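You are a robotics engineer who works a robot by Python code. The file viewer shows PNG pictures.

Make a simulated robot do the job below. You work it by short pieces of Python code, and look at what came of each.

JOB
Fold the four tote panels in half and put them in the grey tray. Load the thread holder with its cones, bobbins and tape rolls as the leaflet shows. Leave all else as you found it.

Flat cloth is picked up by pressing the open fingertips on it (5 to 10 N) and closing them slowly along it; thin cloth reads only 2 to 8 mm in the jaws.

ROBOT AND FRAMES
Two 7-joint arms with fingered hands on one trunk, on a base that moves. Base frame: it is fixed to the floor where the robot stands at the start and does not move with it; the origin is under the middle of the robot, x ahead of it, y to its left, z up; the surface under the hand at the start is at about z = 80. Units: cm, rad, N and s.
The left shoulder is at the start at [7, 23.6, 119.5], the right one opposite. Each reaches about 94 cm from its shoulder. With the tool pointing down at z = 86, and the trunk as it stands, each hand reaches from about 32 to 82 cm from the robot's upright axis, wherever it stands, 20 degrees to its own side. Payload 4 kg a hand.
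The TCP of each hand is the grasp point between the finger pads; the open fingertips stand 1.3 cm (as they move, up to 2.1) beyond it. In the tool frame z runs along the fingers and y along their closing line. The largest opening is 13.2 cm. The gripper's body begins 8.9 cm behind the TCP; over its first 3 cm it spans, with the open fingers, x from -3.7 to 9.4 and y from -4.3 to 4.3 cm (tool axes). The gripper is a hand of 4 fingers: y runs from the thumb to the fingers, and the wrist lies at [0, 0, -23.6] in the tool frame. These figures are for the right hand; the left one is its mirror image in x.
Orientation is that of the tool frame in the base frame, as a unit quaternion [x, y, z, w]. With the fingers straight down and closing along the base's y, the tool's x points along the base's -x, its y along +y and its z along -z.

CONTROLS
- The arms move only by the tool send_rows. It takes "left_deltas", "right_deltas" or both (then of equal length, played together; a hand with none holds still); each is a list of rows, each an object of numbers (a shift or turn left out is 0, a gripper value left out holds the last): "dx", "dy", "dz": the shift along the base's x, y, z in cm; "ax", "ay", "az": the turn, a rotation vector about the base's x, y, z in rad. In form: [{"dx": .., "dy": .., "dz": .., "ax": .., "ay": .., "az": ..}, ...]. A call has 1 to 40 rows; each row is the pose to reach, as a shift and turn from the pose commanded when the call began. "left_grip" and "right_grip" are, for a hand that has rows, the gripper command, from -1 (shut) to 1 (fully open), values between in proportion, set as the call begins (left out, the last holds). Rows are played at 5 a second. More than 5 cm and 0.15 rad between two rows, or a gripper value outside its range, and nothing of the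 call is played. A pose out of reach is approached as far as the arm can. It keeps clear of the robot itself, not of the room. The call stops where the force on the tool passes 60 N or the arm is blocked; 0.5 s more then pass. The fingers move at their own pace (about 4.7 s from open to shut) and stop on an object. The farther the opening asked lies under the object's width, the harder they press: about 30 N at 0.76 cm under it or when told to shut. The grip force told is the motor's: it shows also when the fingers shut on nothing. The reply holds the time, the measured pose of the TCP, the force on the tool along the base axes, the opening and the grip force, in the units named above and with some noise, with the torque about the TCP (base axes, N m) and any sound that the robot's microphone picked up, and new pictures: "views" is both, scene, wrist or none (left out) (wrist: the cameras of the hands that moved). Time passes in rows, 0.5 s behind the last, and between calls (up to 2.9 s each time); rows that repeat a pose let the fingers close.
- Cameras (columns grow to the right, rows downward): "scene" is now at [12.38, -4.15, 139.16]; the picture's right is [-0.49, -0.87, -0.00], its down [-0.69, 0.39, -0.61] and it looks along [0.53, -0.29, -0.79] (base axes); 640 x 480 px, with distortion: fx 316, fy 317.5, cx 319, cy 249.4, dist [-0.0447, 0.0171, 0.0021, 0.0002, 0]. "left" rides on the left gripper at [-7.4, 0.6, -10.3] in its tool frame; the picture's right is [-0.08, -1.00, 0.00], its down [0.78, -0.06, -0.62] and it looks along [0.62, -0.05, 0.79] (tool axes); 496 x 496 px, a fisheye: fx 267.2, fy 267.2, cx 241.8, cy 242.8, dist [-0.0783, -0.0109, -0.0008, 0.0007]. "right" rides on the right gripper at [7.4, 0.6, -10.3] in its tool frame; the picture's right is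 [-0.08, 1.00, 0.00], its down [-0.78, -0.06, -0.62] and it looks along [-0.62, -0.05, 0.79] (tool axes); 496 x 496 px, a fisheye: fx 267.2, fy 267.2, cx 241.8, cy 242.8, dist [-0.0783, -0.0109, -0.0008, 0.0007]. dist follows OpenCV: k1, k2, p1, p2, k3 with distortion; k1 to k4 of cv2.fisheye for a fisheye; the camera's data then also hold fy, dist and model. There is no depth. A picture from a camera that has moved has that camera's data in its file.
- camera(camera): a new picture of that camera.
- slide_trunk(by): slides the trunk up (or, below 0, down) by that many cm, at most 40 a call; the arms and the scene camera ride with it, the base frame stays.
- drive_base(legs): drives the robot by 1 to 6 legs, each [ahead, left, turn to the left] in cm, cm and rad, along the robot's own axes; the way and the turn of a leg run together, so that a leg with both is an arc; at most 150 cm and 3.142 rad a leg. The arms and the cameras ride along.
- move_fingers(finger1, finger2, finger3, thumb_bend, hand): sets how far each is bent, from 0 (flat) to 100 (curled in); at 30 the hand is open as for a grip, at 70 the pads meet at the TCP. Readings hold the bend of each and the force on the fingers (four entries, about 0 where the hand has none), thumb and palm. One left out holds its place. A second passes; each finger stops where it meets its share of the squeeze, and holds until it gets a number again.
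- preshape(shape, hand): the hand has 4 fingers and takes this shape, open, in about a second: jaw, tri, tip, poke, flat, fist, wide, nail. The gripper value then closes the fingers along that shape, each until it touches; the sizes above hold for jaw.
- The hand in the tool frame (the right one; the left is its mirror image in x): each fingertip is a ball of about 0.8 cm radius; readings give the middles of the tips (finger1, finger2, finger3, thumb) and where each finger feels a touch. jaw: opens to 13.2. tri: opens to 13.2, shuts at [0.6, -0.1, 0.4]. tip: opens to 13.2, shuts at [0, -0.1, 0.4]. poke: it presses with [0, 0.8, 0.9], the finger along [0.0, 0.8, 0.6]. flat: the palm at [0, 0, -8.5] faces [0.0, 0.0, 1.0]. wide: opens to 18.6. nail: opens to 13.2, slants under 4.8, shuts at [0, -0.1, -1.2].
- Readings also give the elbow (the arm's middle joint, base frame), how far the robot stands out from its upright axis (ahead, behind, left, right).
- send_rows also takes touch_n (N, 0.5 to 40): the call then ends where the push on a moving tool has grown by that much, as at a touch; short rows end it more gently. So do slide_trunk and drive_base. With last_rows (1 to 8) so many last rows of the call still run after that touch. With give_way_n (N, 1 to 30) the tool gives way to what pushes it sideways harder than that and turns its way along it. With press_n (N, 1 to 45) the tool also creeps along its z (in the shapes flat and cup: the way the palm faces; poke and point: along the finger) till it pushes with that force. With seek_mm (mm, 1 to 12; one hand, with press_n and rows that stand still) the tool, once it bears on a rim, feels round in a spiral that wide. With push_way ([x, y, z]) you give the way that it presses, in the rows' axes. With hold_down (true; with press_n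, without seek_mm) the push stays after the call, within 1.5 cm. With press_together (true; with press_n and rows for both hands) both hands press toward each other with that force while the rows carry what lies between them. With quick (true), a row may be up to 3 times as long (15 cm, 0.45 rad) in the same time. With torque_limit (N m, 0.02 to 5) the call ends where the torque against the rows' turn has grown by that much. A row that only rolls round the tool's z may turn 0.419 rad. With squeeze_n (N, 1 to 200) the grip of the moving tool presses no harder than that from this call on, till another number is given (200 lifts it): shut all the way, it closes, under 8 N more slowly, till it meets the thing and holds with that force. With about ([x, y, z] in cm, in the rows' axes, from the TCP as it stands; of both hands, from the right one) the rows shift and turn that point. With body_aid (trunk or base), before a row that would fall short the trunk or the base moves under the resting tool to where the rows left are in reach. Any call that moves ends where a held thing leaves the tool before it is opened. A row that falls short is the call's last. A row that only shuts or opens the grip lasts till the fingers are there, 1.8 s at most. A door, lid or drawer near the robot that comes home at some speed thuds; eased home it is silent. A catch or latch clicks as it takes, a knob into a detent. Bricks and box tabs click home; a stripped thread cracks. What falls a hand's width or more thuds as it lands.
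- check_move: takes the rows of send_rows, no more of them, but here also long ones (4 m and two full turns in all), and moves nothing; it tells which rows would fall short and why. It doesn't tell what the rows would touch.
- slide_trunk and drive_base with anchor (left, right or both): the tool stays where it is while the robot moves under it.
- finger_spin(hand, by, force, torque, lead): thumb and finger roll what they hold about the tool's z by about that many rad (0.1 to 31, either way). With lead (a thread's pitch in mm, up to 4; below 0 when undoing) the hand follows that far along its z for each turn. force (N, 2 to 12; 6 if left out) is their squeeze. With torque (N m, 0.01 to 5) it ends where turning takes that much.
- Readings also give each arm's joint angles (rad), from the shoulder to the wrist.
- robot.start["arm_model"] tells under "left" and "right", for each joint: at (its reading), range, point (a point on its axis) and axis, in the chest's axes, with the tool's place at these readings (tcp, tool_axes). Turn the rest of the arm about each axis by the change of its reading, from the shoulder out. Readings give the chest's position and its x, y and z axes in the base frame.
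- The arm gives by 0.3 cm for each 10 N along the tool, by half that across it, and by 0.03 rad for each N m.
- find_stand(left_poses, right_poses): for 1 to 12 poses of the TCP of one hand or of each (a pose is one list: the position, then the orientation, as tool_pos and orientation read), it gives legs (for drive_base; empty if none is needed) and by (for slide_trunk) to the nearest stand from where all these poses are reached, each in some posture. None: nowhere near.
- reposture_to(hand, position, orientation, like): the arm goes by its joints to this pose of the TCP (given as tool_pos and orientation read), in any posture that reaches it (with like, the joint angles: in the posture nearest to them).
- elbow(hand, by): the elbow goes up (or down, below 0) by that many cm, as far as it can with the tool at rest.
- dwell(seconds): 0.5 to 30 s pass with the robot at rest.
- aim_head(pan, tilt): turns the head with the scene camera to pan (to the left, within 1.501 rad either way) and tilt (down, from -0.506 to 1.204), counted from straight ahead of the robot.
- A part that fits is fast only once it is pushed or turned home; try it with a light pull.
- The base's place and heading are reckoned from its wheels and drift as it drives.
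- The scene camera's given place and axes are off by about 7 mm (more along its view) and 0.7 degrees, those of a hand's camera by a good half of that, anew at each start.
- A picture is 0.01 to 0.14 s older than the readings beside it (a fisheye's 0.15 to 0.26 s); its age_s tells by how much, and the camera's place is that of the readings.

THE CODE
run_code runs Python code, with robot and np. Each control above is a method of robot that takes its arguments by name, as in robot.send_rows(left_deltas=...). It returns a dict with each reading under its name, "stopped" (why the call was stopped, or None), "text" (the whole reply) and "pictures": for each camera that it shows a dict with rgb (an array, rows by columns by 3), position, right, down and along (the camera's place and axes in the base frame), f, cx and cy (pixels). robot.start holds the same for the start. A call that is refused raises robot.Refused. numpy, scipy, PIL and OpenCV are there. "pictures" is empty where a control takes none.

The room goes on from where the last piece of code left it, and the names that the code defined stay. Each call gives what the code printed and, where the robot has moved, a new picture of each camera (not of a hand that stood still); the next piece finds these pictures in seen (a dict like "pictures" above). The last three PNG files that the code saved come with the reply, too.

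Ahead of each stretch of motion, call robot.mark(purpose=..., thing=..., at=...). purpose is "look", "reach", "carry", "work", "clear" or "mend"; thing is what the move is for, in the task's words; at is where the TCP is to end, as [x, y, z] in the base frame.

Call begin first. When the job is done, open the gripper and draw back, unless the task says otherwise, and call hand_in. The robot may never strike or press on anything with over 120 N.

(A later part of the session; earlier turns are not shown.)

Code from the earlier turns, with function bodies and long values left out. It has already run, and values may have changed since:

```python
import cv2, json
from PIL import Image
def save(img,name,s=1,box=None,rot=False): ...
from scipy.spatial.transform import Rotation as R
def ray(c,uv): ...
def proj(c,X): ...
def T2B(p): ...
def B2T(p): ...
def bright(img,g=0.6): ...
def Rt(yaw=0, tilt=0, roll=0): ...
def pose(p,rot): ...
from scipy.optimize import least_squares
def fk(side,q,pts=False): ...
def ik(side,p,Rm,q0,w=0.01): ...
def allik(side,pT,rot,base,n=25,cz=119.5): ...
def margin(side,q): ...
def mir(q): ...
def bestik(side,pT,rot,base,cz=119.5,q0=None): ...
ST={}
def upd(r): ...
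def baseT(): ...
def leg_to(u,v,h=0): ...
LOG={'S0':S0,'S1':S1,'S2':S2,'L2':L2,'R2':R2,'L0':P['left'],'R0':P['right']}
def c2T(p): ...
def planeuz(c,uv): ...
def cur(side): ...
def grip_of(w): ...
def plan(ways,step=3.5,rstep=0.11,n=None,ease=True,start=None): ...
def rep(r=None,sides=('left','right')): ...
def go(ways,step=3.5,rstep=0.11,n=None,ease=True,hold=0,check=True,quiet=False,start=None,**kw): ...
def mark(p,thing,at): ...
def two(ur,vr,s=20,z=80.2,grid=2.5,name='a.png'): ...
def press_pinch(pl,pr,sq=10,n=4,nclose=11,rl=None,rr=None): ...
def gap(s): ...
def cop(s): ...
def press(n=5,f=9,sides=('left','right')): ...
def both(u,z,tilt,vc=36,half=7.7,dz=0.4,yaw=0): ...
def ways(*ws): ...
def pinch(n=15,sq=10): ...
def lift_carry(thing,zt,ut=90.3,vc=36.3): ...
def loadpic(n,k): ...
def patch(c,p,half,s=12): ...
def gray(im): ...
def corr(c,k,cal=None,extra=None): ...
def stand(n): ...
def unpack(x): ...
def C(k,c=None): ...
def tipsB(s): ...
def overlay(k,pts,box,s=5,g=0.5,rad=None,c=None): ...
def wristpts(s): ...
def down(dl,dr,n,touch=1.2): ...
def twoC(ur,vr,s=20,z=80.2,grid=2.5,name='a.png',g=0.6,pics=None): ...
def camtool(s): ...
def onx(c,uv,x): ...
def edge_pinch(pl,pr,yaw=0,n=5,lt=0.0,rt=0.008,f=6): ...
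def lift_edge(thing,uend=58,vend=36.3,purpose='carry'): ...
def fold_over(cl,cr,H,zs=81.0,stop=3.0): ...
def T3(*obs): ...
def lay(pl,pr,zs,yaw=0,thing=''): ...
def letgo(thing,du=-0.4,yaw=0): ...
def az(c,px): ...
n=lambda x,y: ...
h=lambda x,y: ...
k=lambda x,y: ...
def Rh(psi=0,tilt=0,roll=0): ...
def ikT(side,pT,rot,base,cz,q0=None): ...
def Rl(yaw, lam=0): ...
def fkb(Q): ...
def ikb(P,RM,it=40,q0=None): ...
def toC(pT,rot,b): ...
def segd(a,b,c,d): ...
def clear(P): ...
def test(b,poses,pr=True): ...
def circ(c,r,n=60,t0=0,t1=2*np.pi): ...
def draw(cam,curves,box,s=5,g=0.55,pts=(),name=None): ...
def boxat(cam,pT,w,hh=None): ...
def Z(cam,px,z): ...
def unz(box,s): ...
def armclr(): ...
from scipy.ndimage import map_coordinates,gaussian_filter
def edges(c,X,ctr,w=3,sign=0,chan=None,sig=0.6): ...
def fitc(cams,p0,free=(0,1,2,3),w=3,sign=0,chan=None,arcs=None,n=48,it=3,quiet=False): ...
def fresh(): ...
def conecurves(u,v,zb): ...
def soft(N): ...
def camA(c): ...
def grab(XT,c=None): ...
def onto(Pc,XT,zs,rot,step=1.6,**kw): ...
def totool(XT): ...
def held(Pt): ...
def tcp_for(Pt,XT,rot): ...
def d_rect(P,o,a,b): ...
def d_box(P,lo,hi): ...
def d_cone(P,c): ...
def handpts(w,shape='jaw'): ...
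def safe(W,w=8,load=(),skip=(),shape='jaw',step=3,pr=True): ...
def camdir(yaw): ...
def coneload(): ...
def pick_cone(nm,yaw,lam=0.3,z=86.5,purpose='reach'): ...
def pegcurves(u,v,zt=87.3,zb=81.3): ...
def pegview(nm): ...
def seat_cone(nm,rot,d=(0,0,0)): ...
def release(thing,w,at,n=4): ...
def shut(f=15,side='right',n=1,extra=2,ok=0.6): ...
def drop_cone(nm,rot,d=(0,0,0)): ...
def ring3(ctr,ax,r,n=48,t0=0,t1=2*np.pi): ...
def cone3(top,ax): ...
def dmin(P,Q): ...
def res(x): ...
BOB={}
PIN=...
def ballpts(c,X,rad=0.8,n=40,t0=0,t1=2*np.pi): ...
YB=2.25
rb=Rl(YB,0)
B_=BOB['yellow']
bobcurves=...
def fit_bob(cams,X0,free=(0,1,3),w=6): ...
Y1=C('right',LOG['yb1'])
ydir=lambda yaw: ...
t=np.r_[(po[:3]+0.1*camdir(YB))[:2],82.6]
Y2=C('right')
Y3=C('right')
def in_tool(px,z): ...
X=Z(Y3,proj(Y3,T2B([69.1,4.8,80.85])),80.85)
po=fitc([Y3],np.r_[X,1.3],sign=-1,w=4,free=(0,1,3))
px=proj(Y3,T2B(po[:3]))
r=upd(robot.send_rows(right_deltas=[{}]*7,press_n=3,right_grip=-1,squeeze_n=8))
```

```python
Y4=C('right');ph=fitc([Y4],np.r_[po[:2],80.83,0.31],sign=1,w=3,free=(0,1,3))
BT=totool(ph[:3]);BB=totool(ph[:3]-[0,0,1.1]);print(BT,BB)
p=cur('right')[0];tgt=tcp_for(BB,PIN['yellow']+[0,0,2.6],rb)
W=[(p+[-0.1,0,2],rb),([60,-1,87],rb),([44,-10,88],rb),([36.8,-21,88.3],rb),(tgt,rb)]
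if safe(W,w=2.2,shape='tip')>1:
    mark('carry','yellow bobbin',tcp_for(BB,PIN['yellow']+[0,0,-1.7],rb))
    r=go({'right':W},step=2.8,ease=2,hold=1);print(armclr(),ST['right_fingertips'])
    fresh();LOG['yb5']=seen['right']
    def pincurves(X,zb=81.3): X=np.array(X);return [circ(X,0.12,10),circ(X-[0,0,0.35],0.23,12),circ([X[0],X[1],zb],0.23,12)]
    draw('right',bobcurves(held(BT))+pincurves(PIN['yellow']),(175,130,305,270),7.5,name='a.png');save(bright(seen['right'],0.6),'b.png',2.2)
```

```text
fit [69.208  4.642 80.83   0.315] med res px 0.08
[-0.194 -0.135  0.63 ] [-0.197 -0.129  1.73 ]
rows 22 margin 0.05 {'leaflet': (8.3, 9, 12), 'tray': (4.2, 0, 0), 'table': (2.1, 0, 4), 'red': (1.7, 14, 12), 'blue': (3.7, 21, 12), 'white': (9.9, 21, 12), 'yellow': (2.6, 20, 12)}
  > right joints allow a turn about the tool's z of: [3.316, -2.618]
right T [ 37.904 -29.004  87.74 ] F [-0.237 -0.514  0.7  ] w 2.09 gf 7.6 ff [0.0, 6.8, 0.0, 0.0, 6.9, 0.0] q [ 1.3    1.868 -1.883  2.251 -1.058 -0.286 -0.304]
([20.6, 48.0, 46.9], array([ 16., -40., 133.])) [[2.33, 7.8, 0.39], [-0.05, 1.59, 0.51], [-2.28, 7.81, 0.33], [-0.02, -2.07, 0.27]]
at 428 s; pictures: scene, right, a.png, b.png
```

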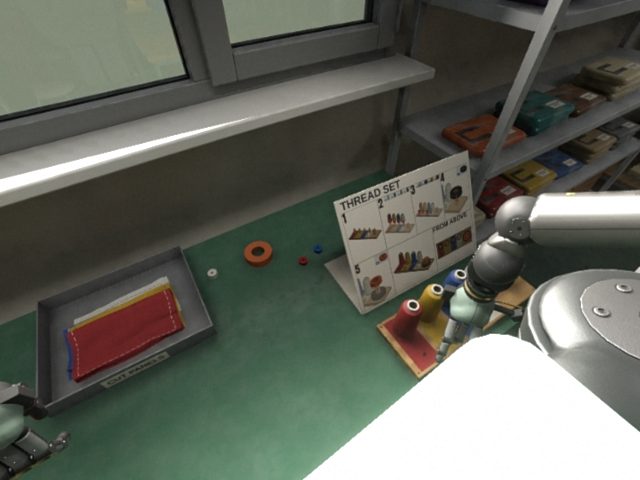

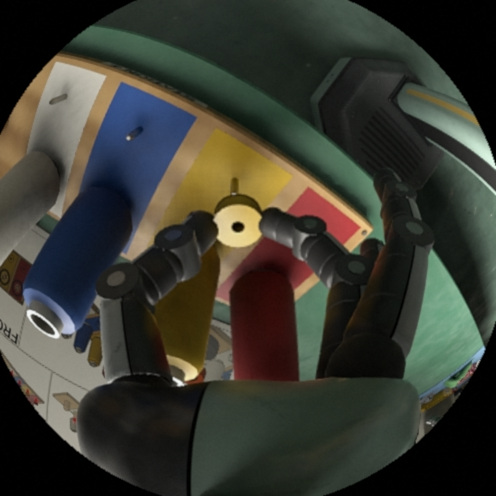

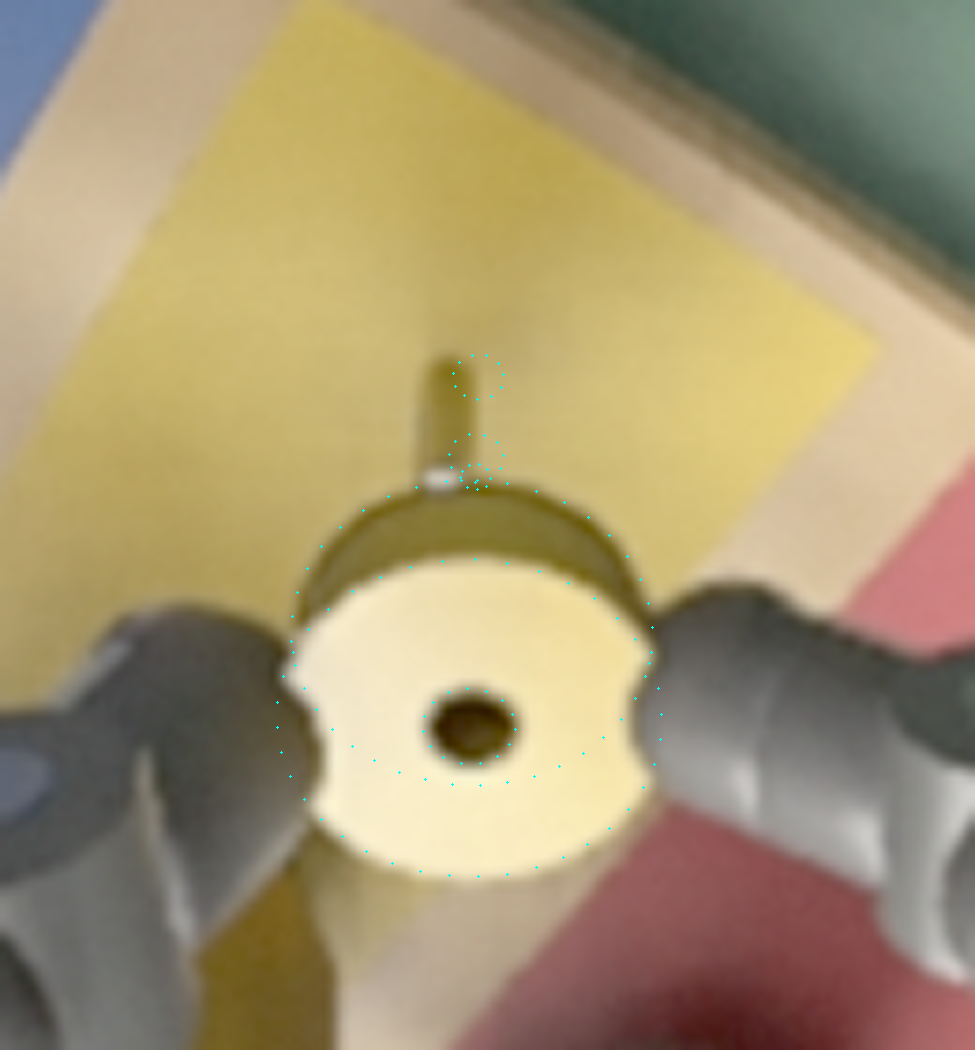

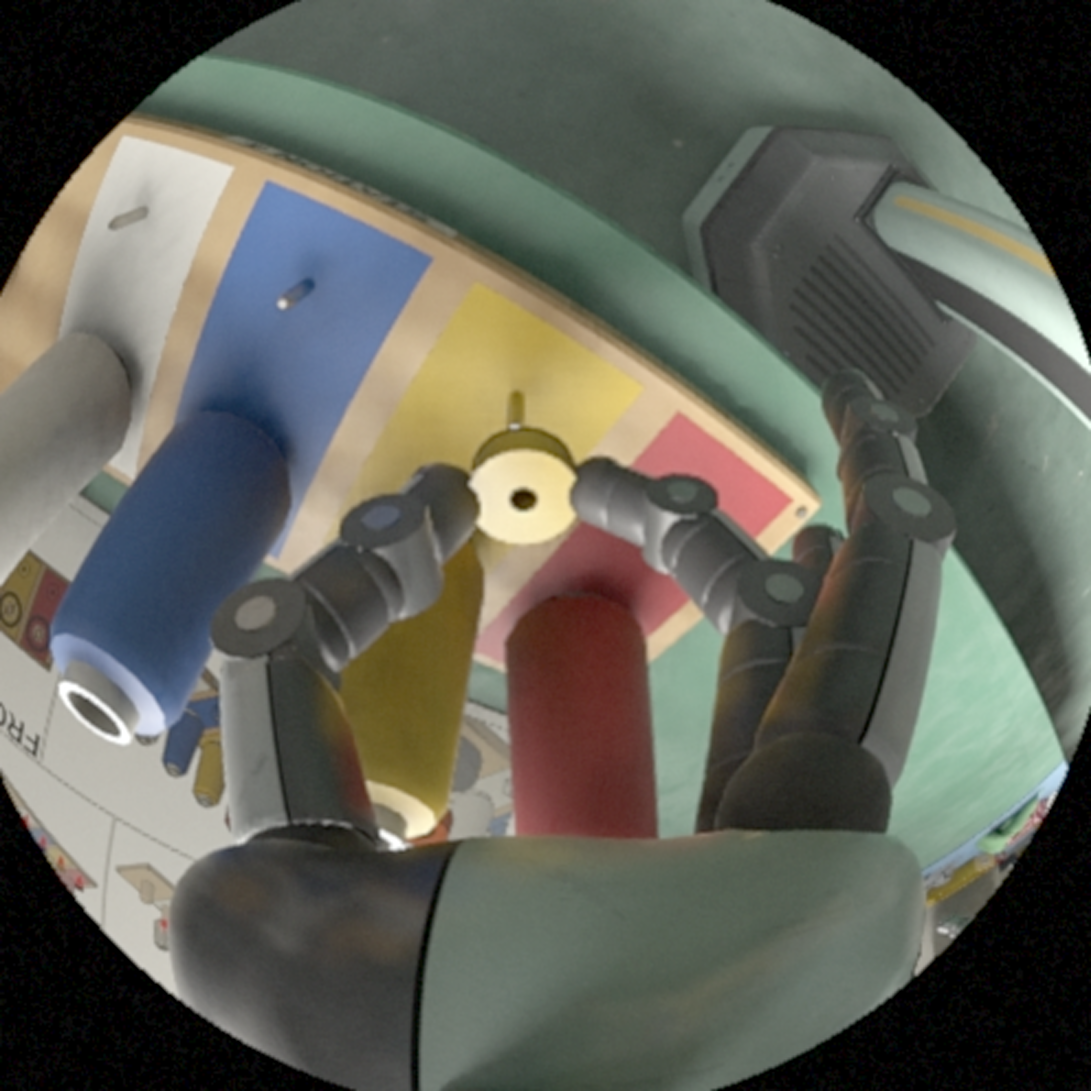

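```python
def board_pts(B,n=10):
    u0,v0,th,zb,P,Wd,Ls=B;a=np.array([np.cos(th),np.sin(th),0]);b=np.array([-np.sin(th),np.cos(th),0]);out=[];nr=[];sid=[]
    for i in range(4):
        c=np.array([u0,v0,zb])-i*P*b
        for sg in(1,-1):
            for t in np.linspace(0.06,0.94,2*n): out.append(c+sg*Wd/2*b+t*Ls*a);nr.append(sg*b);sid.append(i)
            for t in np.linspace(-0.42,0.42,n): out.append(c+t*Wd*b+(Ls if sg>0 else 0)*a);nr.append(sg*a);sid.append(i)
    return np.array(out),np.array(nr),np.array(sid)
def cmod(c,d):
    o=dict(c);Rm=R.from_rotvec(d[3:6]).as_matrix();o['position']=c['position']+T2B(d[:3])
    for k_ in('right','down','along'): o[k_]=Rm@c[k_]
    return o
def board_edges(c,B,w):
    X,N,sid=board_pts(B);q=proj(c,T2B(X));t=proj(c,T2B(X+0.1*np.cross([0,0,1],N)))-q;n=np.c_[t[:,1],-t[:,0]];n/=np.linalg.norm(n,axis=1,keepdims=True);n*=np.sign(np.sum(n*(proj(c,T2B(X+0.1*N))-q),1))[:,None]
    s=np.arange(-w-4,w+4.01,0.25);P=q[:,None]+s[None,:,None]*n[:,None];im=c['rgb'].astype(float)
    V=np.stack([map_coordinates(gaussian_filter(im[...,i],0.8),[P[...,1],P[...,0]],order=1,mode='nearest') for i in range(3)],-1)
    key=np.array([[1,-1.3,0.2],[0.35,0.65,-1.4],[-1,0.1,1],[-1,0,1.1]])[sid]
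    Fv=np.einsum('psk,pk->ps',V,key);Gd=-np.gradient(Fv,axis=1);Gd[:,:16]=0;Gd[:,-16:]=0;j=np.clip(Gd.argmax(1),16,len(s)-17);i=np.arange(len(q))
    win=j[:,None]+np.arange(-6,7);g=np.maximum(Gd[i[:,None],win],0)**2;se=(g*s[win]).sum(1)/(g.sum(1)+1e-9)
    hs=lambda A:cv2.cvtColor((A[None]/255).astype(np.float32),cv2.COLOR_RGB2HSV)[0]
    ins=hs(V[i,j-12]);ou=hs(V[i,j+12]);wood=(ou[:,0]>22)&(ou[:,0]<44)&(ou[:,1]>0.25)&(ou[:,1]<0.66)&(ou[:,2]>0.2)
    ok=np.choose(sid,[((ins[:,0]>340)|(ins[:,0]<8))&(ins[:,1]>0.45),(ins[:,0]>42)&(ins[:,0]<58)&(ins[:,1]>0.55),(ins[:,0]>205)&(ins[:,0]<230)&(ins[:,1]>0.4),(ins[:,1]<0.17)&(ins[:,2]>0.3)])
    ok&=wood&(np.linalg.norm(q-[242,243],axis=1)<245)&(q.min(1)>4)&(q.max(1)<491)&((T2B(X)-c['position'])@c['along']>0)
    return np.where(ok)[0],(q+se[:,None]*n)[ok],n[ok]
def bundle(cams,B0,freeB=range(7),D0=None,ws=(7,3,2),sp=0.15,sr=0.005):
    B=np.array(B0,float);freeB=list(freeB);Dc=np.zeros((len(cams),6)) if D0 is None else D0.copy()
    for w in ws:
        ED=[board_edges(cmod(c,d),B,w) for c,d in zip(cams,Dc)]
        def res(x):
            b=B.copy();b[freeB]=x[:len(freeB)];X=T2B(board_pts(b)[0]);dd=x[len(freeB):].reshape(-1,6)
            return np.concatenate([np.sum((proj(cmod(c,d),X[i])-E_)*N,1)/0.5 for c,d,(i,E_,N) in zip(cams,dd,ED)]+[(dd/np.array([sp]*3+[sr]*3)).ravel()])
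        s=least_squares(res,np.r_[B[freeB],Dc.ravel()],loss='cauchy',f_scale=1.5,x_scale='jac');B[freeB]=s.x[:len(freeB)];Dc=s.x[len(freeB):].reshape(-1,6)
    print('n',[len(e[0]) for e in ED],'med px %.2f'%(0.5*np.median(np.abs(s.fun[:-Dc.size]))))
    return B,Dc
names=['E_r','G_r','I_r','hov_blue','set_blue','hov_white','set_white','set_yellow','yb5']
CM=[C('right',LOG[n_]) for n_ in names]
B0=[35.45,-21.45,0.018,81.3,7.57,6.15,13.65]
BD,DC=bundle(CM,B0);print(BD);print(np.round(DC,3))
c5=cmod(CM[-1],DC[-1]);draw(c5,[board_pts(BD)[0]],(20,40,400,330),2.8,name='a.png')
```

```text
n [80, 86, 81, 149, 100, 107, 72, 72, 120] med px 0.10
[ 35.472 -21.571   0.016  81.392   7.578   6.167  13.58 ]
[[-0.018 -0.104  0.087  0.001  0.001 -0.   ]
 [ 0.067  0.007 -0.017  0.001  0.002  0.   ]
 [ 0.008 -0.05   0.016  0.     0.001  0.001]
 [-0.049 -0.073  0.048  0.001  0.    -0.002]
 [ 0.002 -0.009 -0.025  0.003 -0.     0.   ]
 [ 0.018 -0.003 -0.115  0.002 -0.001 -0.001]
 [ 0.027  0.057 -0.09   0.002 -0.001  0.   ]
 [ 0.013  0.078 -0.004  0.001  0.    -0.   ]
 [-0.07   0.096  0.088  0.001  0.004  0.001]]
at 428 s; pictures: a.png
```

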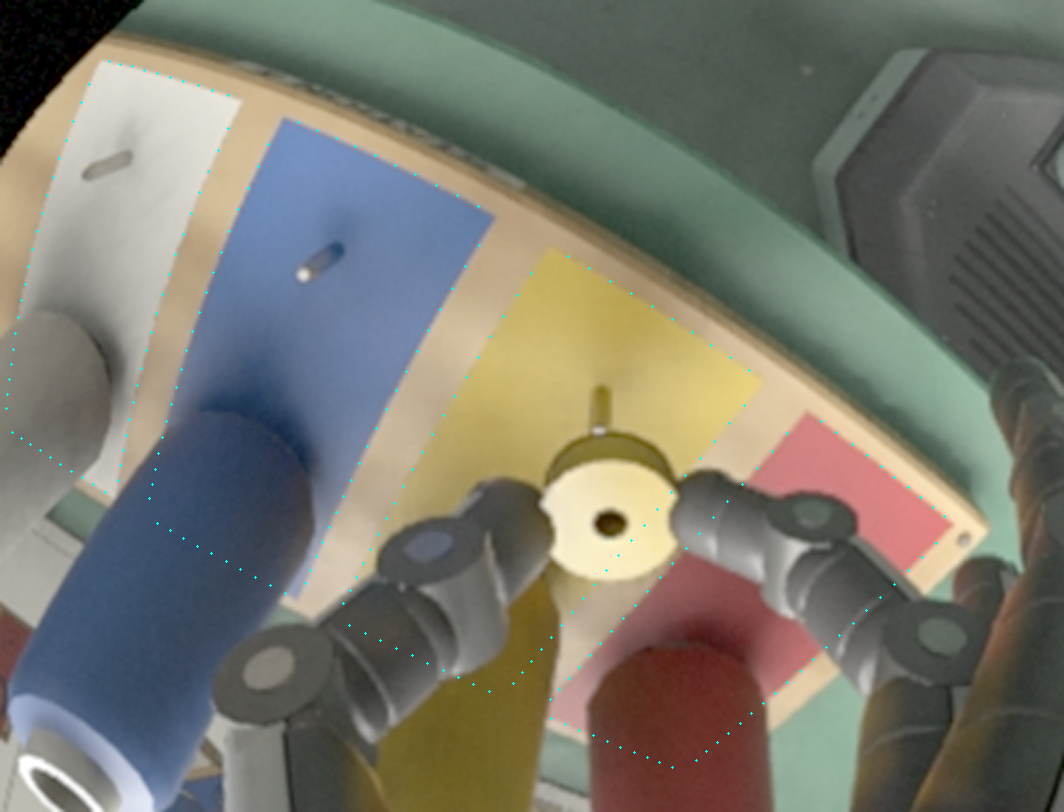

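```python
CC={n_:cmod(c,d) for n_,c,d in zip(names,CM,DC)}
def bpt(i,a,h=0,b=0,B=None):
    u0,v0,th,zb,P,Wd,Ls=BD if B is None else B
    return np.array([u0,v0,zb+h])+a*np.array([np.cos(th),np.sin(th),0])+(b-i*P)*np.array([-np.sin(th),np.cos(th),0])
obs=[('yb5',1,unz((175,130),7.5)(441,479)),('yb5',2,unz((20,40),2.8)(303,274)),('G_r',0,unz((325,105),20)(565,555)),('E_r',0,unz((295,30),18)(555,490)),('set_blue',2,k(783,274)),('set_white',3,k(783,258)),('set_white',2,k(832,438)),('set_yellow',1,k(760,295)),('I_r',0,k(716,184))]
s=least_squares(lambda x:np.concatenate([proj(CC[n_],T2B(bpt(i,*x)))-p_ for n_,i,p_ in obs]),[2.6,2,0]);print(s.x,np.round(s.fun,1));PA,PH,PB_=s.x
def pincurves(X,zb=None): X=np.array(X);return [circ(X,0.12,10),circ(X-[0,0,0.35],0.22,12),circ(X-[0,0,PH],0.22,12)]
ims=[]
for n_,i in [('yb5',1),('yb5',2),('yb5',3),('G_r',0),('set_blue',2),('set_white',3)]:
    X=bpt(i,PA,PH,0);ims.append(draw(CC[n_],pincurves(X),boxat(CC[n_],X-[0,0,1],32),13))
Image.fromarray(np.vstack([np.hstack(ims[:3]),np.hstack(ims[3:])])).save('a.png')
# bobbin in the camera's own axes (from the picture on the table), re-aimed on the hole in this picture
Bc=grab(ph[:3],Y4);dist=np.linalg.norm(Bc);print(Bc,dist)
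def bob_now(cc,dist,r_=0.315):
    """top centre of the held bobbin in corrected camera cc, at the known distance"""
    X=B2T(cc['position']+camA(cc)@Bc);p_=fitc([cc],np.r_[X,r_],sign=1,w=3,free=(0,1,3),quiet=True)
    d=T2B(p_[:3])-cc['position'];return B2T(cc['position']+d/np.linalg.norm(d)*dist),p_[3]
X,r_=bob_now(CC['yb5'],dist);print('bobbin top',X,r_,'pin',bpt(1,PA,PH,0),'need',bpt(1,PA,PH,0)-X+[0,0,1.1])
```

```text
[ 2.558  2.051 -0.027] [ 0.1  0.2  0.1 -0.5 -0.  -0.7 -0.  -0.4 -0.2 -0.2  0.1  0.4 -0.7  0.6  0.3  0.7  0.2 -0.4]
[-0.224 -0.818 13.482] 13.508465333927148
bobbin top [ 38.028 -28.863  86.967] 0.3120630890470826 pin [ 38.148 -29.108  83.443] need [ 0.12  -0.246 -2.424]
at 428 s; pictures: a.png
```

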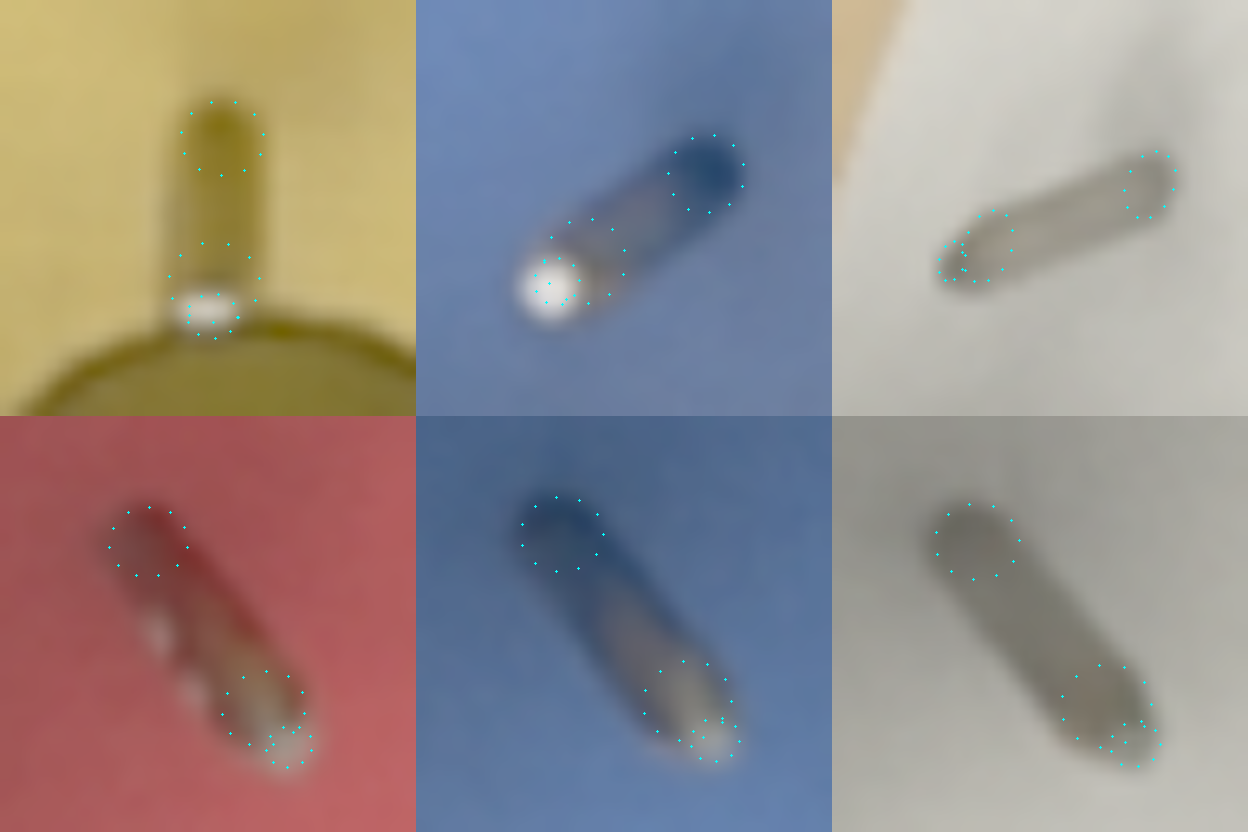

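```python
def rel(ds,step=0.8,ease=2,hold=1,n=None,**kw):
    p,r0=cur('right');return go({'right':[(p+np.array(d,float),r0) for d in ds]},step=step,ease=ease,hold=hold,n=n,**kw)
def pin_need(i,tag,show=True):
    fresh();LOG[tag]=seen['right'];c=C('right');_,d=bundle([c],BD,freeB=[],ws=(7,3,2),sp=0.4,sr=0.008);cc=cmod(c,d[0])
    X,r_=bob_now(cc,dist);P=bpt(i,PA,PH,0);nd=P-X+[0,0,1.1];print('cam corr',d[0],'hole r %.3f'%r_,'need',nd)
    if show: draw(cc,bobcurves(X)+pincurves(P),(175,140,305,280),7.5,name='a.png')
    return nd
nd=bpt(1,PA,PH,0)-X+[0,0,1.1]
r=rel([nd*[1,1,0.5],nd+[0,0,0.4]],step=0.9)
nd=pin_need(1,'yb6')
```

```text
> right joints allow a turn about the tool's z of: [3.316, -2.618]
right T [ 38.082 -29.227  85.67 ] F [-0.084 -0.351  0.5  ] w 2.09 gf 8.0 ff [0.0, 6.8, 0.0, 0.0, 6.8, 0.1] q [ 1.272  1.826 -1.93   2.203 -0.979 -0.304 -0.33 ]
n [107] med px 0.13
cam corr [-0.072  0.25   0.137 -0.     0.006  0.001] hole r 0.313 need [-0.019 -0.142 -0.382]
at 430 s; pictures: scene, right, a.png
```

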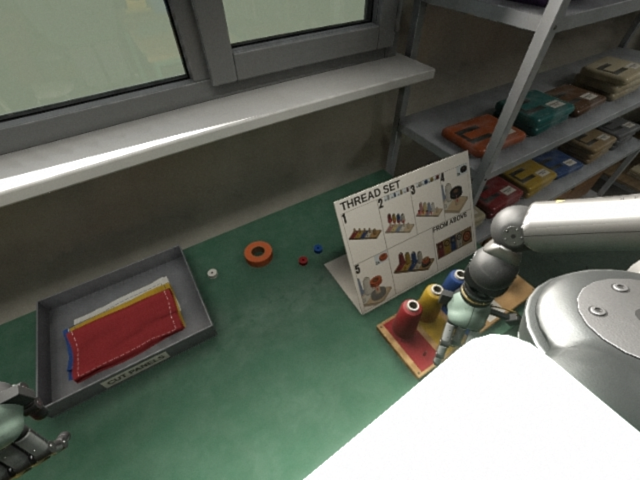

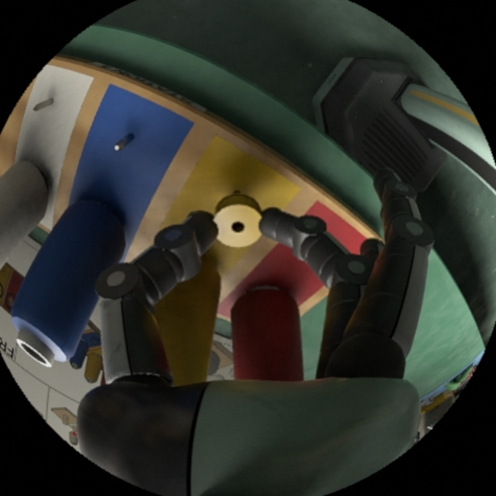

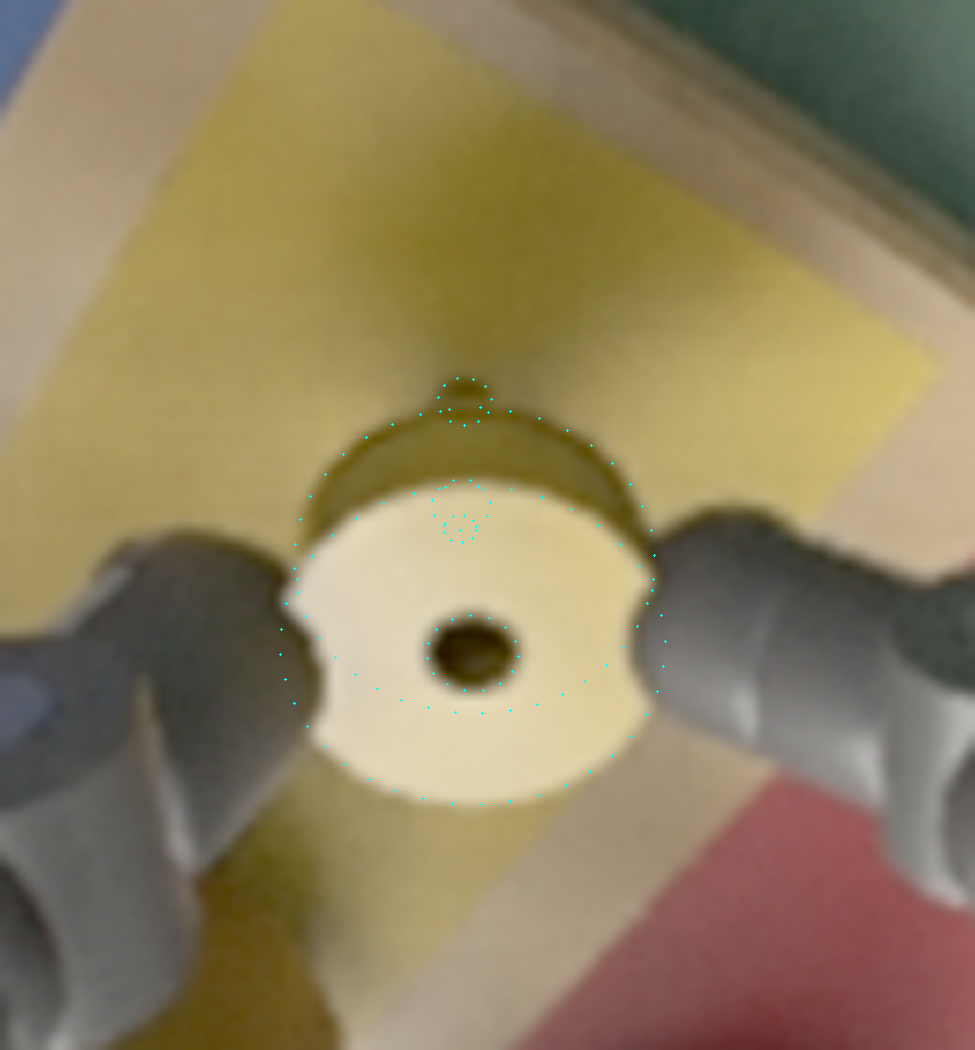

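```python
z0=cur('right')[0][2]
r=rel([nd*[1,1,0]+[0,0,-0.2],nd+[0,0,-0.5],nd+[0,0,-2.3]],step=0.3,ease=False,hold=0,touch_n=2);print(cur('right')[0][2]-z0)
nd2=pin_need(1,'yb7')
```

```text
STOPPED: stopped in row 10 (right hand): the force on the tool changed by as much as was asked; the commanded pose now lies on the row's line, as far along as the tool got
  > right joints allow a turn about the tool's z of: [3.316, -2.618]
  > stopped in row 10 (right hand): the force on the tool changed by as much as was asked; the commanded pose now lies on the row's line, as far along as the tool got
right T [ 38.078 -29.388  83.37 ] F [-0.202 -0.607  1.4  ] w 2.06 gf 8.4 ff [0.1, 7.2, 0.0, 0.0, 7.9, 0.0] q [ 1.236  1.78  -1.979  2.154 -0.888 -0.321 -0.356]
-2.299999999999997
n [91] med px 0.10
cam corr [-0.07   0.288  0.128 -0.002  0.006 -0.   ] hole r 0.349 need [-0.055 -0.022  1.9  ]
at 432 s; pictures: scene, right, a.png
```

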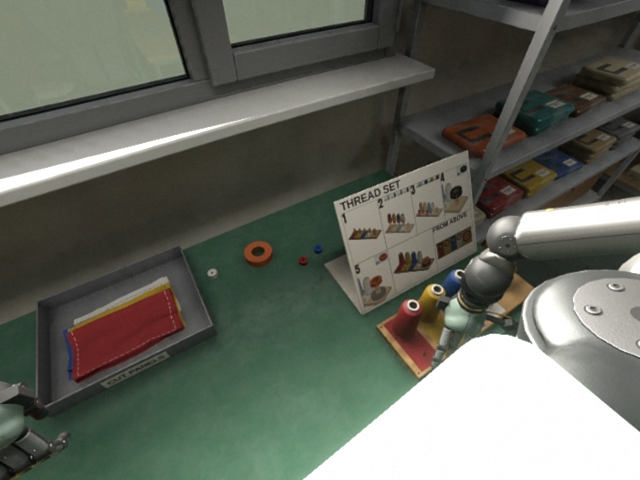

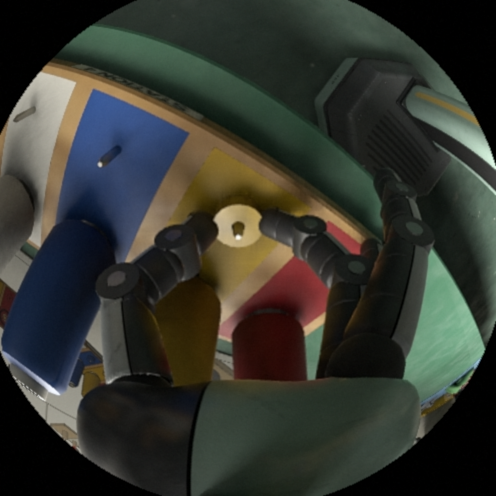

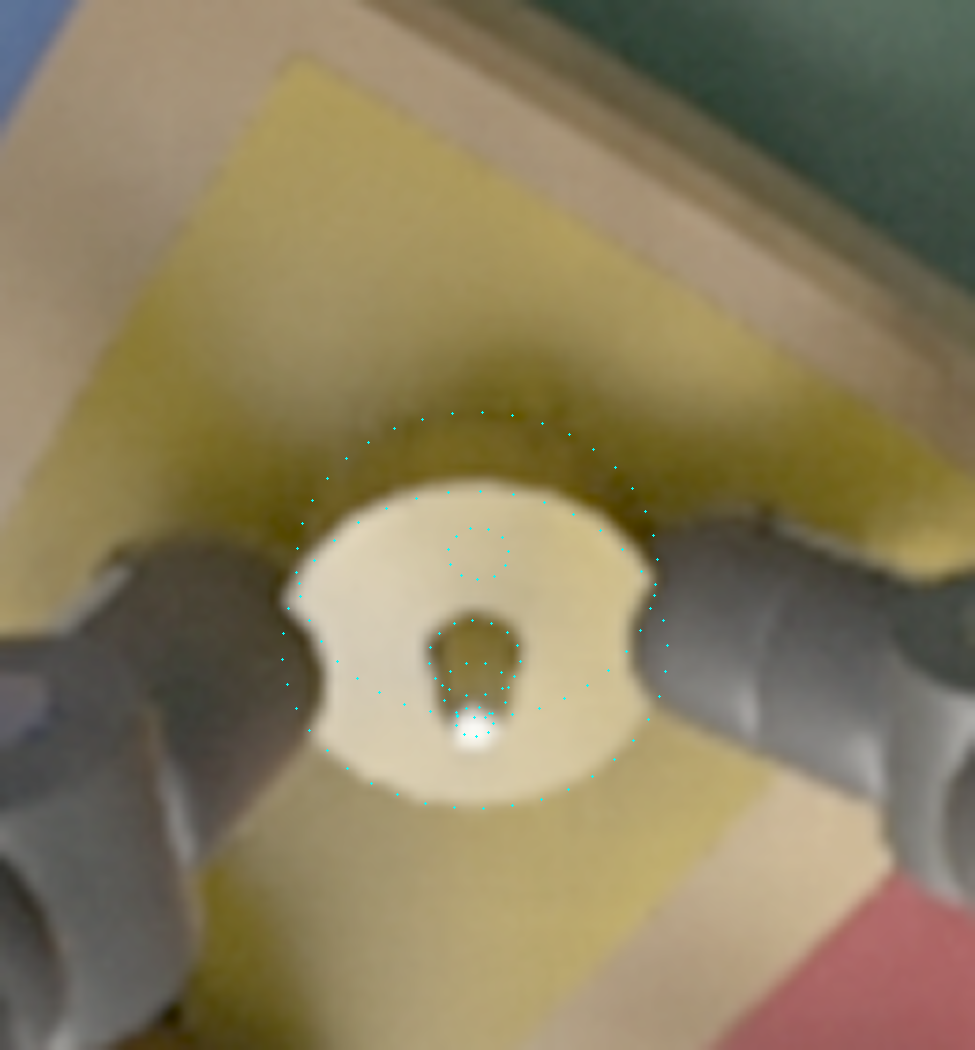

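```python
Bc0=grab([69.132,4.74,80.83],Y3);print(Bc0)
p,r0=cur('right');YK=1.9;rk=Rl(YK,0);B_=BOB['red'].copy();B_[:2]+=[-0.2,-0.1]
hov=np.r_[B_[:2],83.0]
W=[(p+[-0.1,0,2.5],r0),(p+[-1.2,2.5,4.8],r0),([36.5,-20.5,88.5],r0),([44,-9.5,88.5],r0),([60,-0.5,88],Rl(2.1,0)),([73.5,-3.5,87],rk),([77.3,-10.5,85.3],rk),(hov,rk)]
if safe(W,w=4.2,shape='tip')>1:
    mark('clear','yellow bobbin',p+[-1.2,2.5,4.8]);r=upd(robot.send_rows(right_deltas=[{}],right_grip=grip_of(4.1)));print(ST['right_width'],ST['right_finger forces'])
    mark('reach','red bobbin',np.r_[B_[:2],81.7])
    r=go({'right':W},step=3.0,ease=2,hold=1);print(armclr(),ST['right_fingertips'])
    fresh();LOG['rb1']=seen['right'];draw('right',bobcurves(B_),(165,140,325,300),6,name='a.png');save(bright(seen['scene'],0.7),'b.png',7,(380,240,530,380))
```

```text
[-0.161 -0.852 13.523]
rows 28 margin 0.03 {'leaflet': (5.6, 27, 21), 'sill': (10.1, 27, 30), 'tray': (8.6, 19, 0), 'table': (1.7, 27, 4), 'red': (1.7, 7, 12), 'blue': (2.6, 0, 13), 'white': (8.7, 0, 13), 'yellow': (2.6, 0, 13)}
4.21 [0.0, 0.0, 0.0, 0.0, 0.0, 0.0]
  > right joints allow a turn about the tool's z of: [3.142, -3.491]
right T [ 77.557 -12.018  83.03 ] F [-0.015 -0.538  0.4  ] w 4.12 gf 0.2 ff [0.0, 0.0, 0.1, 0.0, 0.0, 0.0] q [ 1.41   0.557 -1.922  0.941 -1.131  0.136  0.187]
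([5.4, 9.6, 49.1], array([ 52., -19., 126.])) [[2.33, 10.23, -1.16], [-0.03, 2.85, 0.56], [-2.28, 10.26, -1.15], [0.07, -3.09, 0.27]]
at 441 s; pictures: scene, right, a.png, b.png
```

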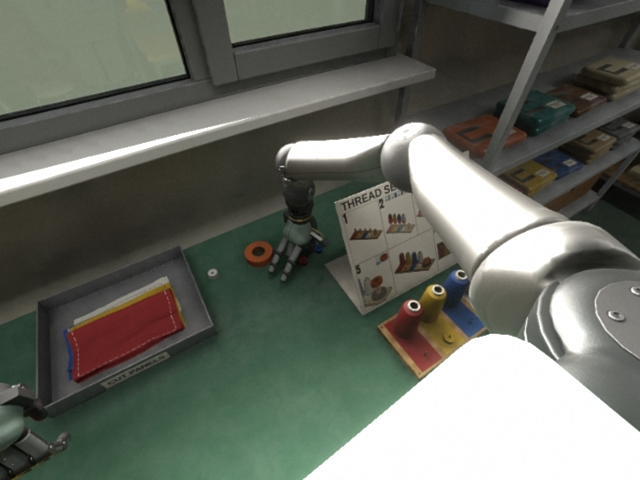

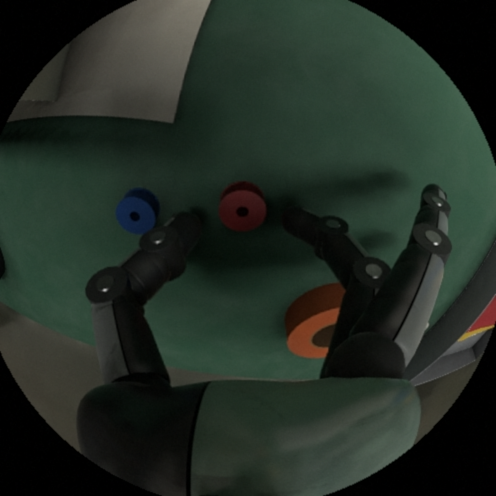

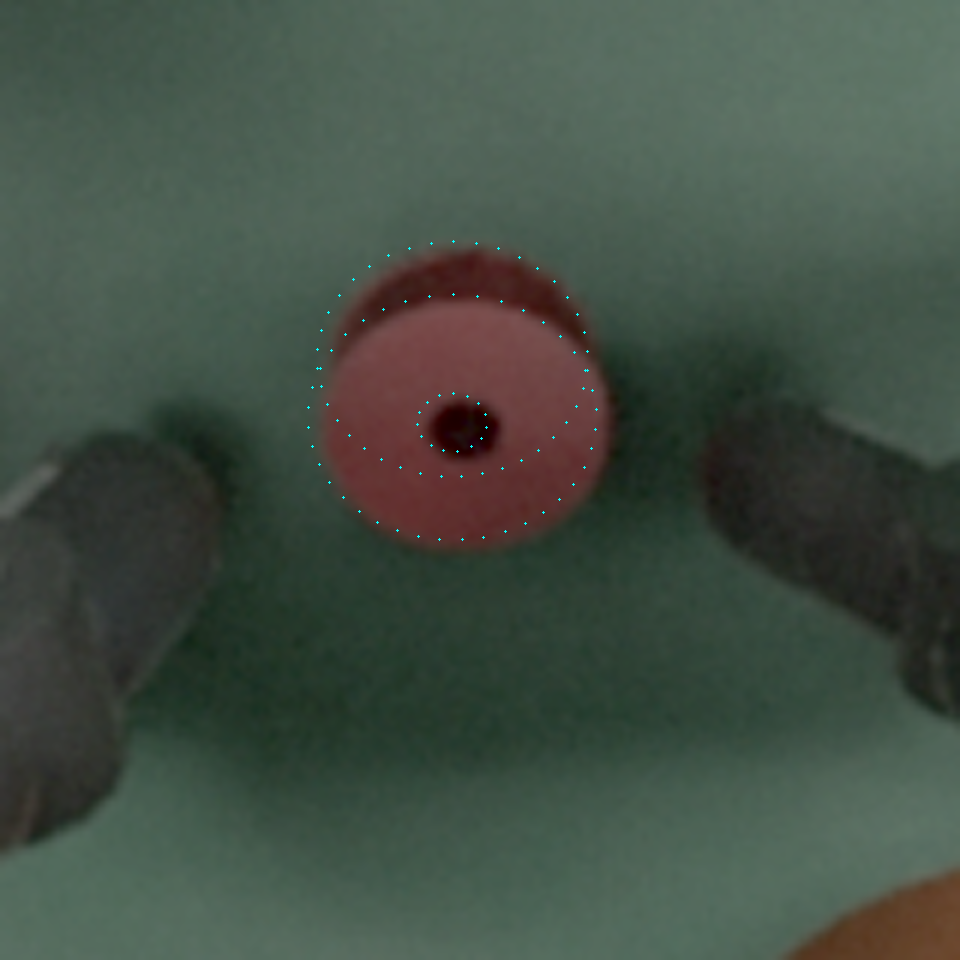

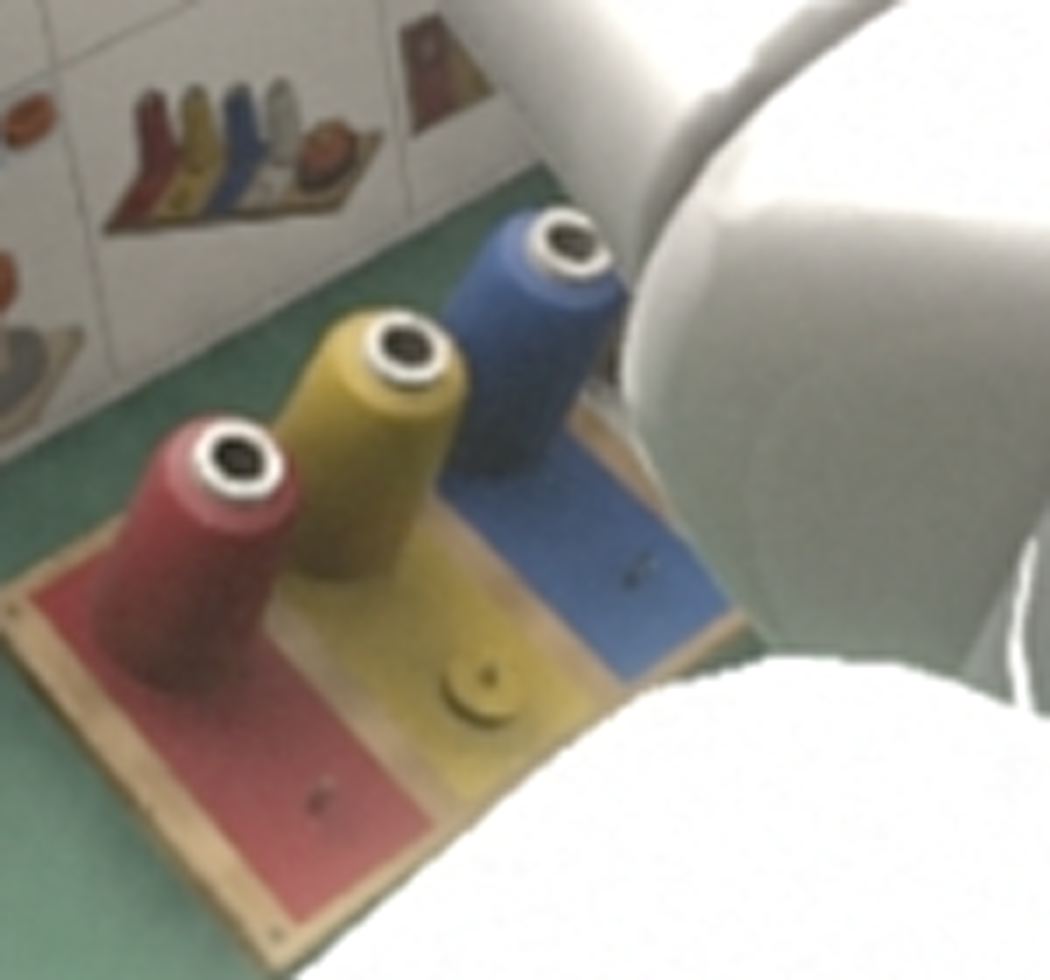

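```python
def pick_bob(nm,X0,chan,tag):
    global Bc,dist,BT,BB
    c=C('right');ph=fitc([c],np.r_[X0,0.31],sign=1,w=4,free=(0,1,3));po=fitc([c],np.r_[ph[:3],1.3],sign=-1,chan=chan,w=2,free=(0,1,3))
    cp=B2T(c['position']);sc=1.306/po[3];X=cp+(ph[:3]-cp)*sc;X2=cp+(ph[:3]-cp)*(cp[2]-80.85)/(cp[2]-ph[2]);print('by size',X,'by height',X2);X=(X+X2)/2
    d=X-B2T(c['position']+camA(c)@Bc0);print('move',d);assert np.abs(d[:2]).max()<0.6
    r=rel([d*[1,1,0.45],d+[0,0,-0.7]],n=6,ease=False,hold=0,touch_n=1.5)
    assert r['stopped']
    r=upd(robot.send_rows(right_deltas=[{}]*7,press_n=3,right_grip=-1,squeeze_n=8));rep(r,['right']);print(ST['right_fingertips'],r.get('right_touch'))
    fresh();LOG[tag]=seen['right'];c=C('right');Xh,r_=bob_now(c,dist);print('in hand',grab(Xh,c),r_)
    BT=totool(Xh);BB=totool(Xh-[0,0,1.1]);draw(c,bobcurves(Xh),(165,150,325,310),6,name='a.png')
pick_bob('red',np.r_[B_[:2]+[0.03,0.13],81.1],[1,-0.5,0],'rb2')
```

```text
fit [ 77.493 -11.904  81.1     0.322] med res px 0.07
fit [ 77.488 -11.905  81.1     1.29 ] med res px 0.11
by size [ 77.584 -11.88   80.948] by height [ 77.641 -11.864  80.85 ]
move [-0.148  0.139 -1.247]
STOPPED: stopped in row 6 (right hand): the force on the tool changed by as much as was asked; the commanded pose now lies on the row's line, as far along as the tool got
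  > right joints allow a turn about the tool's z of: [3.142, -3.491]
  > stopped in row 6 (right hand): the force on the tool changed by as much as was asked; the commanded pose now lies on the row's line, as far along as the tool got
right T [ 77.457 -11.949  81.72 ] F [-0.237 -0.514  0.5  ] w 4.15 gf 0.0 ff [0.0, 0.0, 0.0, 0.1, 0.2, 0.1] q [ 1.384  0.543 -1.923  0.913 -1.112  0.134  0.18 ]
  > right joints allow a turn about the tool's z of: [3.142, -3.491]
right T [ 77.402 -11.916  81.71 ] F [-0.094 -2.059  3.   ] w 2.17 gf 8.2 ff [0.1, 6.2, 0.0, 0.1, 9.0, 0.0] q [ 1.384  0.543 -1.923  0.918 -1.11   0.131  0.183]
[[2.25, 7.8, 0.37], [0.03, 1.74, 0.47], [-2.28, 8.43, 0.06], [-0.06, -1.99, 0.34]] [None, [-0.17, 1.06, 0.44], None, [-0.03, -1.66, 0.7]]
in hand [-0.134 -0.805 13.484] 0.3362940624255982
at 446 s; pictures: scene, right, a.png
```

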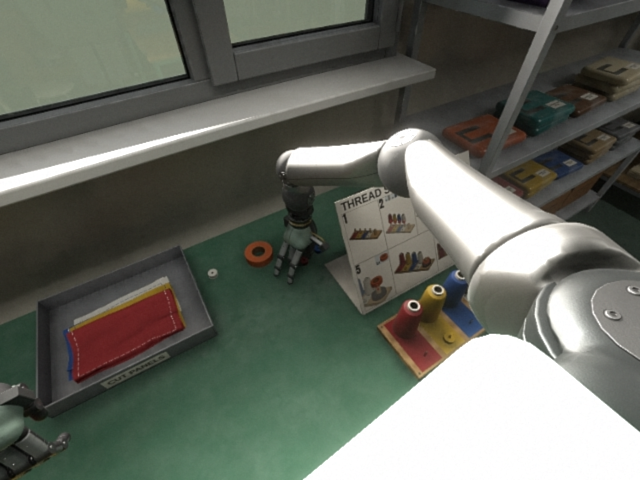

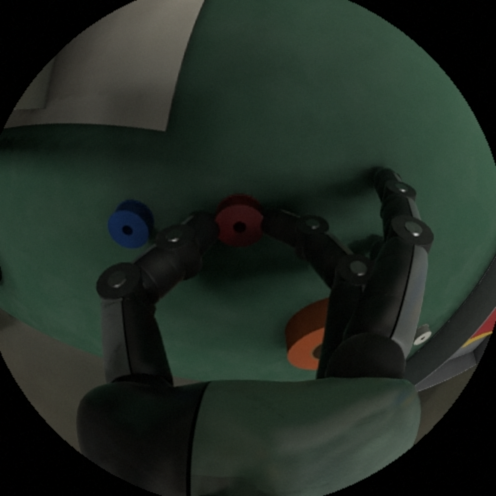

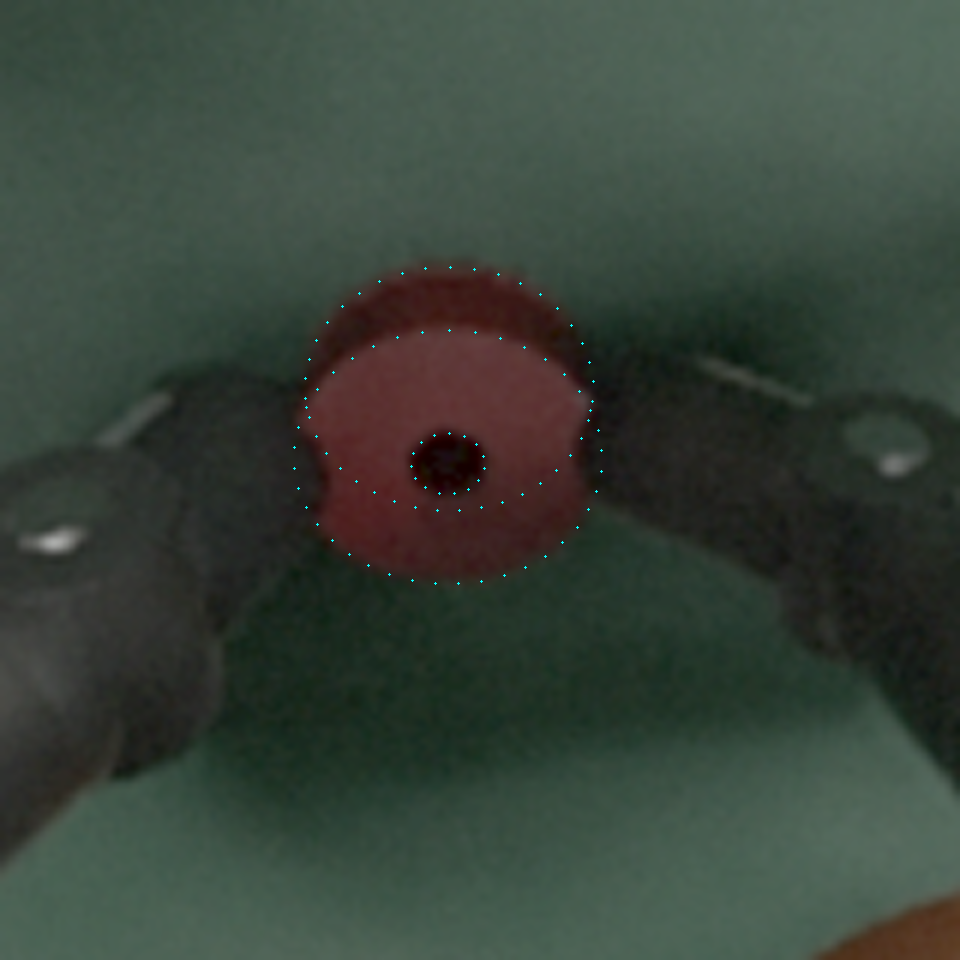

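```python
COR=np.array([-0.07,0.27,0.13])
p,r0=cur('right');rb=Rl(2.25,0);tgt=tcp_for(BB,bpt(0,PA,PH)+[0,0,1.0]-COR,rb)
W=[(p+[-0.1,0.3,2],r0),([73.5,-4.5,86.5],r0),([60,-1.5,87.5],Rl(2.1,0)),([45,-10,87.8],rb),([38.6,-17.5,87.5],rb),(tgt,rb)]
if safe(W,w=2.2,shape='tip')>1:
    mark('carry','red bobbin',tgt-[0,0,3])
    r=go({'right':W},step=2.8,ease=2,hold=1);print(armclr(),ST['right_fingertips'])
    nd=pin_need(0,'rb3')
```

```text
rows 23 margin 0.08 {'leaflet': (5.5, 0, 21), 'sill': (9.6, 0, 30), 'tray': (9.3, 6, 0), 'table': (2.1, 0, 4), 'red': (1.0, 19, 12), 'blue': (9.0, 22, 13), 'yellow': (2.8, 22, 13)}
at 446 s; pictures: none, as the robot has not moved
```

```python
W=[(p+[-0.1,0.3,2],r0),([73.5,-4.5,86.5],r0),([60,-1.5,87.5],Rl(2.1,0)),([44,-9.5,87.5],rb),([37.3,-16.5,87.2],rb),(tgt,rb)]
if safe(W,w=2.2,shape='tip')>1:
    mark('carry','red bobbin',tgt-[0,0,3])
    r=go({'right':W},step=2.8,ease=2,hold=1);print(armclr(),ST['right_fingertips'])
    nd=pin_need(0,'rb3')
```

```text
rows 24 margin 0.04 {'leaflet': (5.5, 0, 21), 'sill': (9.6, 0, 30), 'tray': (9.4, 6, 0), 'table': (2.1, 0, 4), 'red': (2.2, 22, 13), 'blue': (9.0, 23, 13), 'yellow': (2.8, 23, 13)}
  > right joints allow a turn about the tool's z of: [2.967, -2.793]
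right T [ 37.918 -21.838  86.14 ] F [-0.4   -0.361  0.2  ] w 2.15 gf 8.5 ff [0.1, 6.7, 0.0, 0.0, 6.7, 0.0] q [ 1.274  1.696 -1.944  2.356 -1.033 -0.417 -0.068]
([17.2, 46.8, 50.7], array([ 21., -41., 131.])) [[2.32, 7.8, 0.29], [0.03, 1.74, 0.47], [-2.28, 8.3, 0.17], [-0.06, -1.99, 0.34]]
n [82] med px 0.09
cam corr [-0.137  0.092  0.223  0.002  0.005  0.001] hole r 0.310 need [ 0.141  0.085 -0.936]
at 451 s; pictures: scene, right, a.png
```

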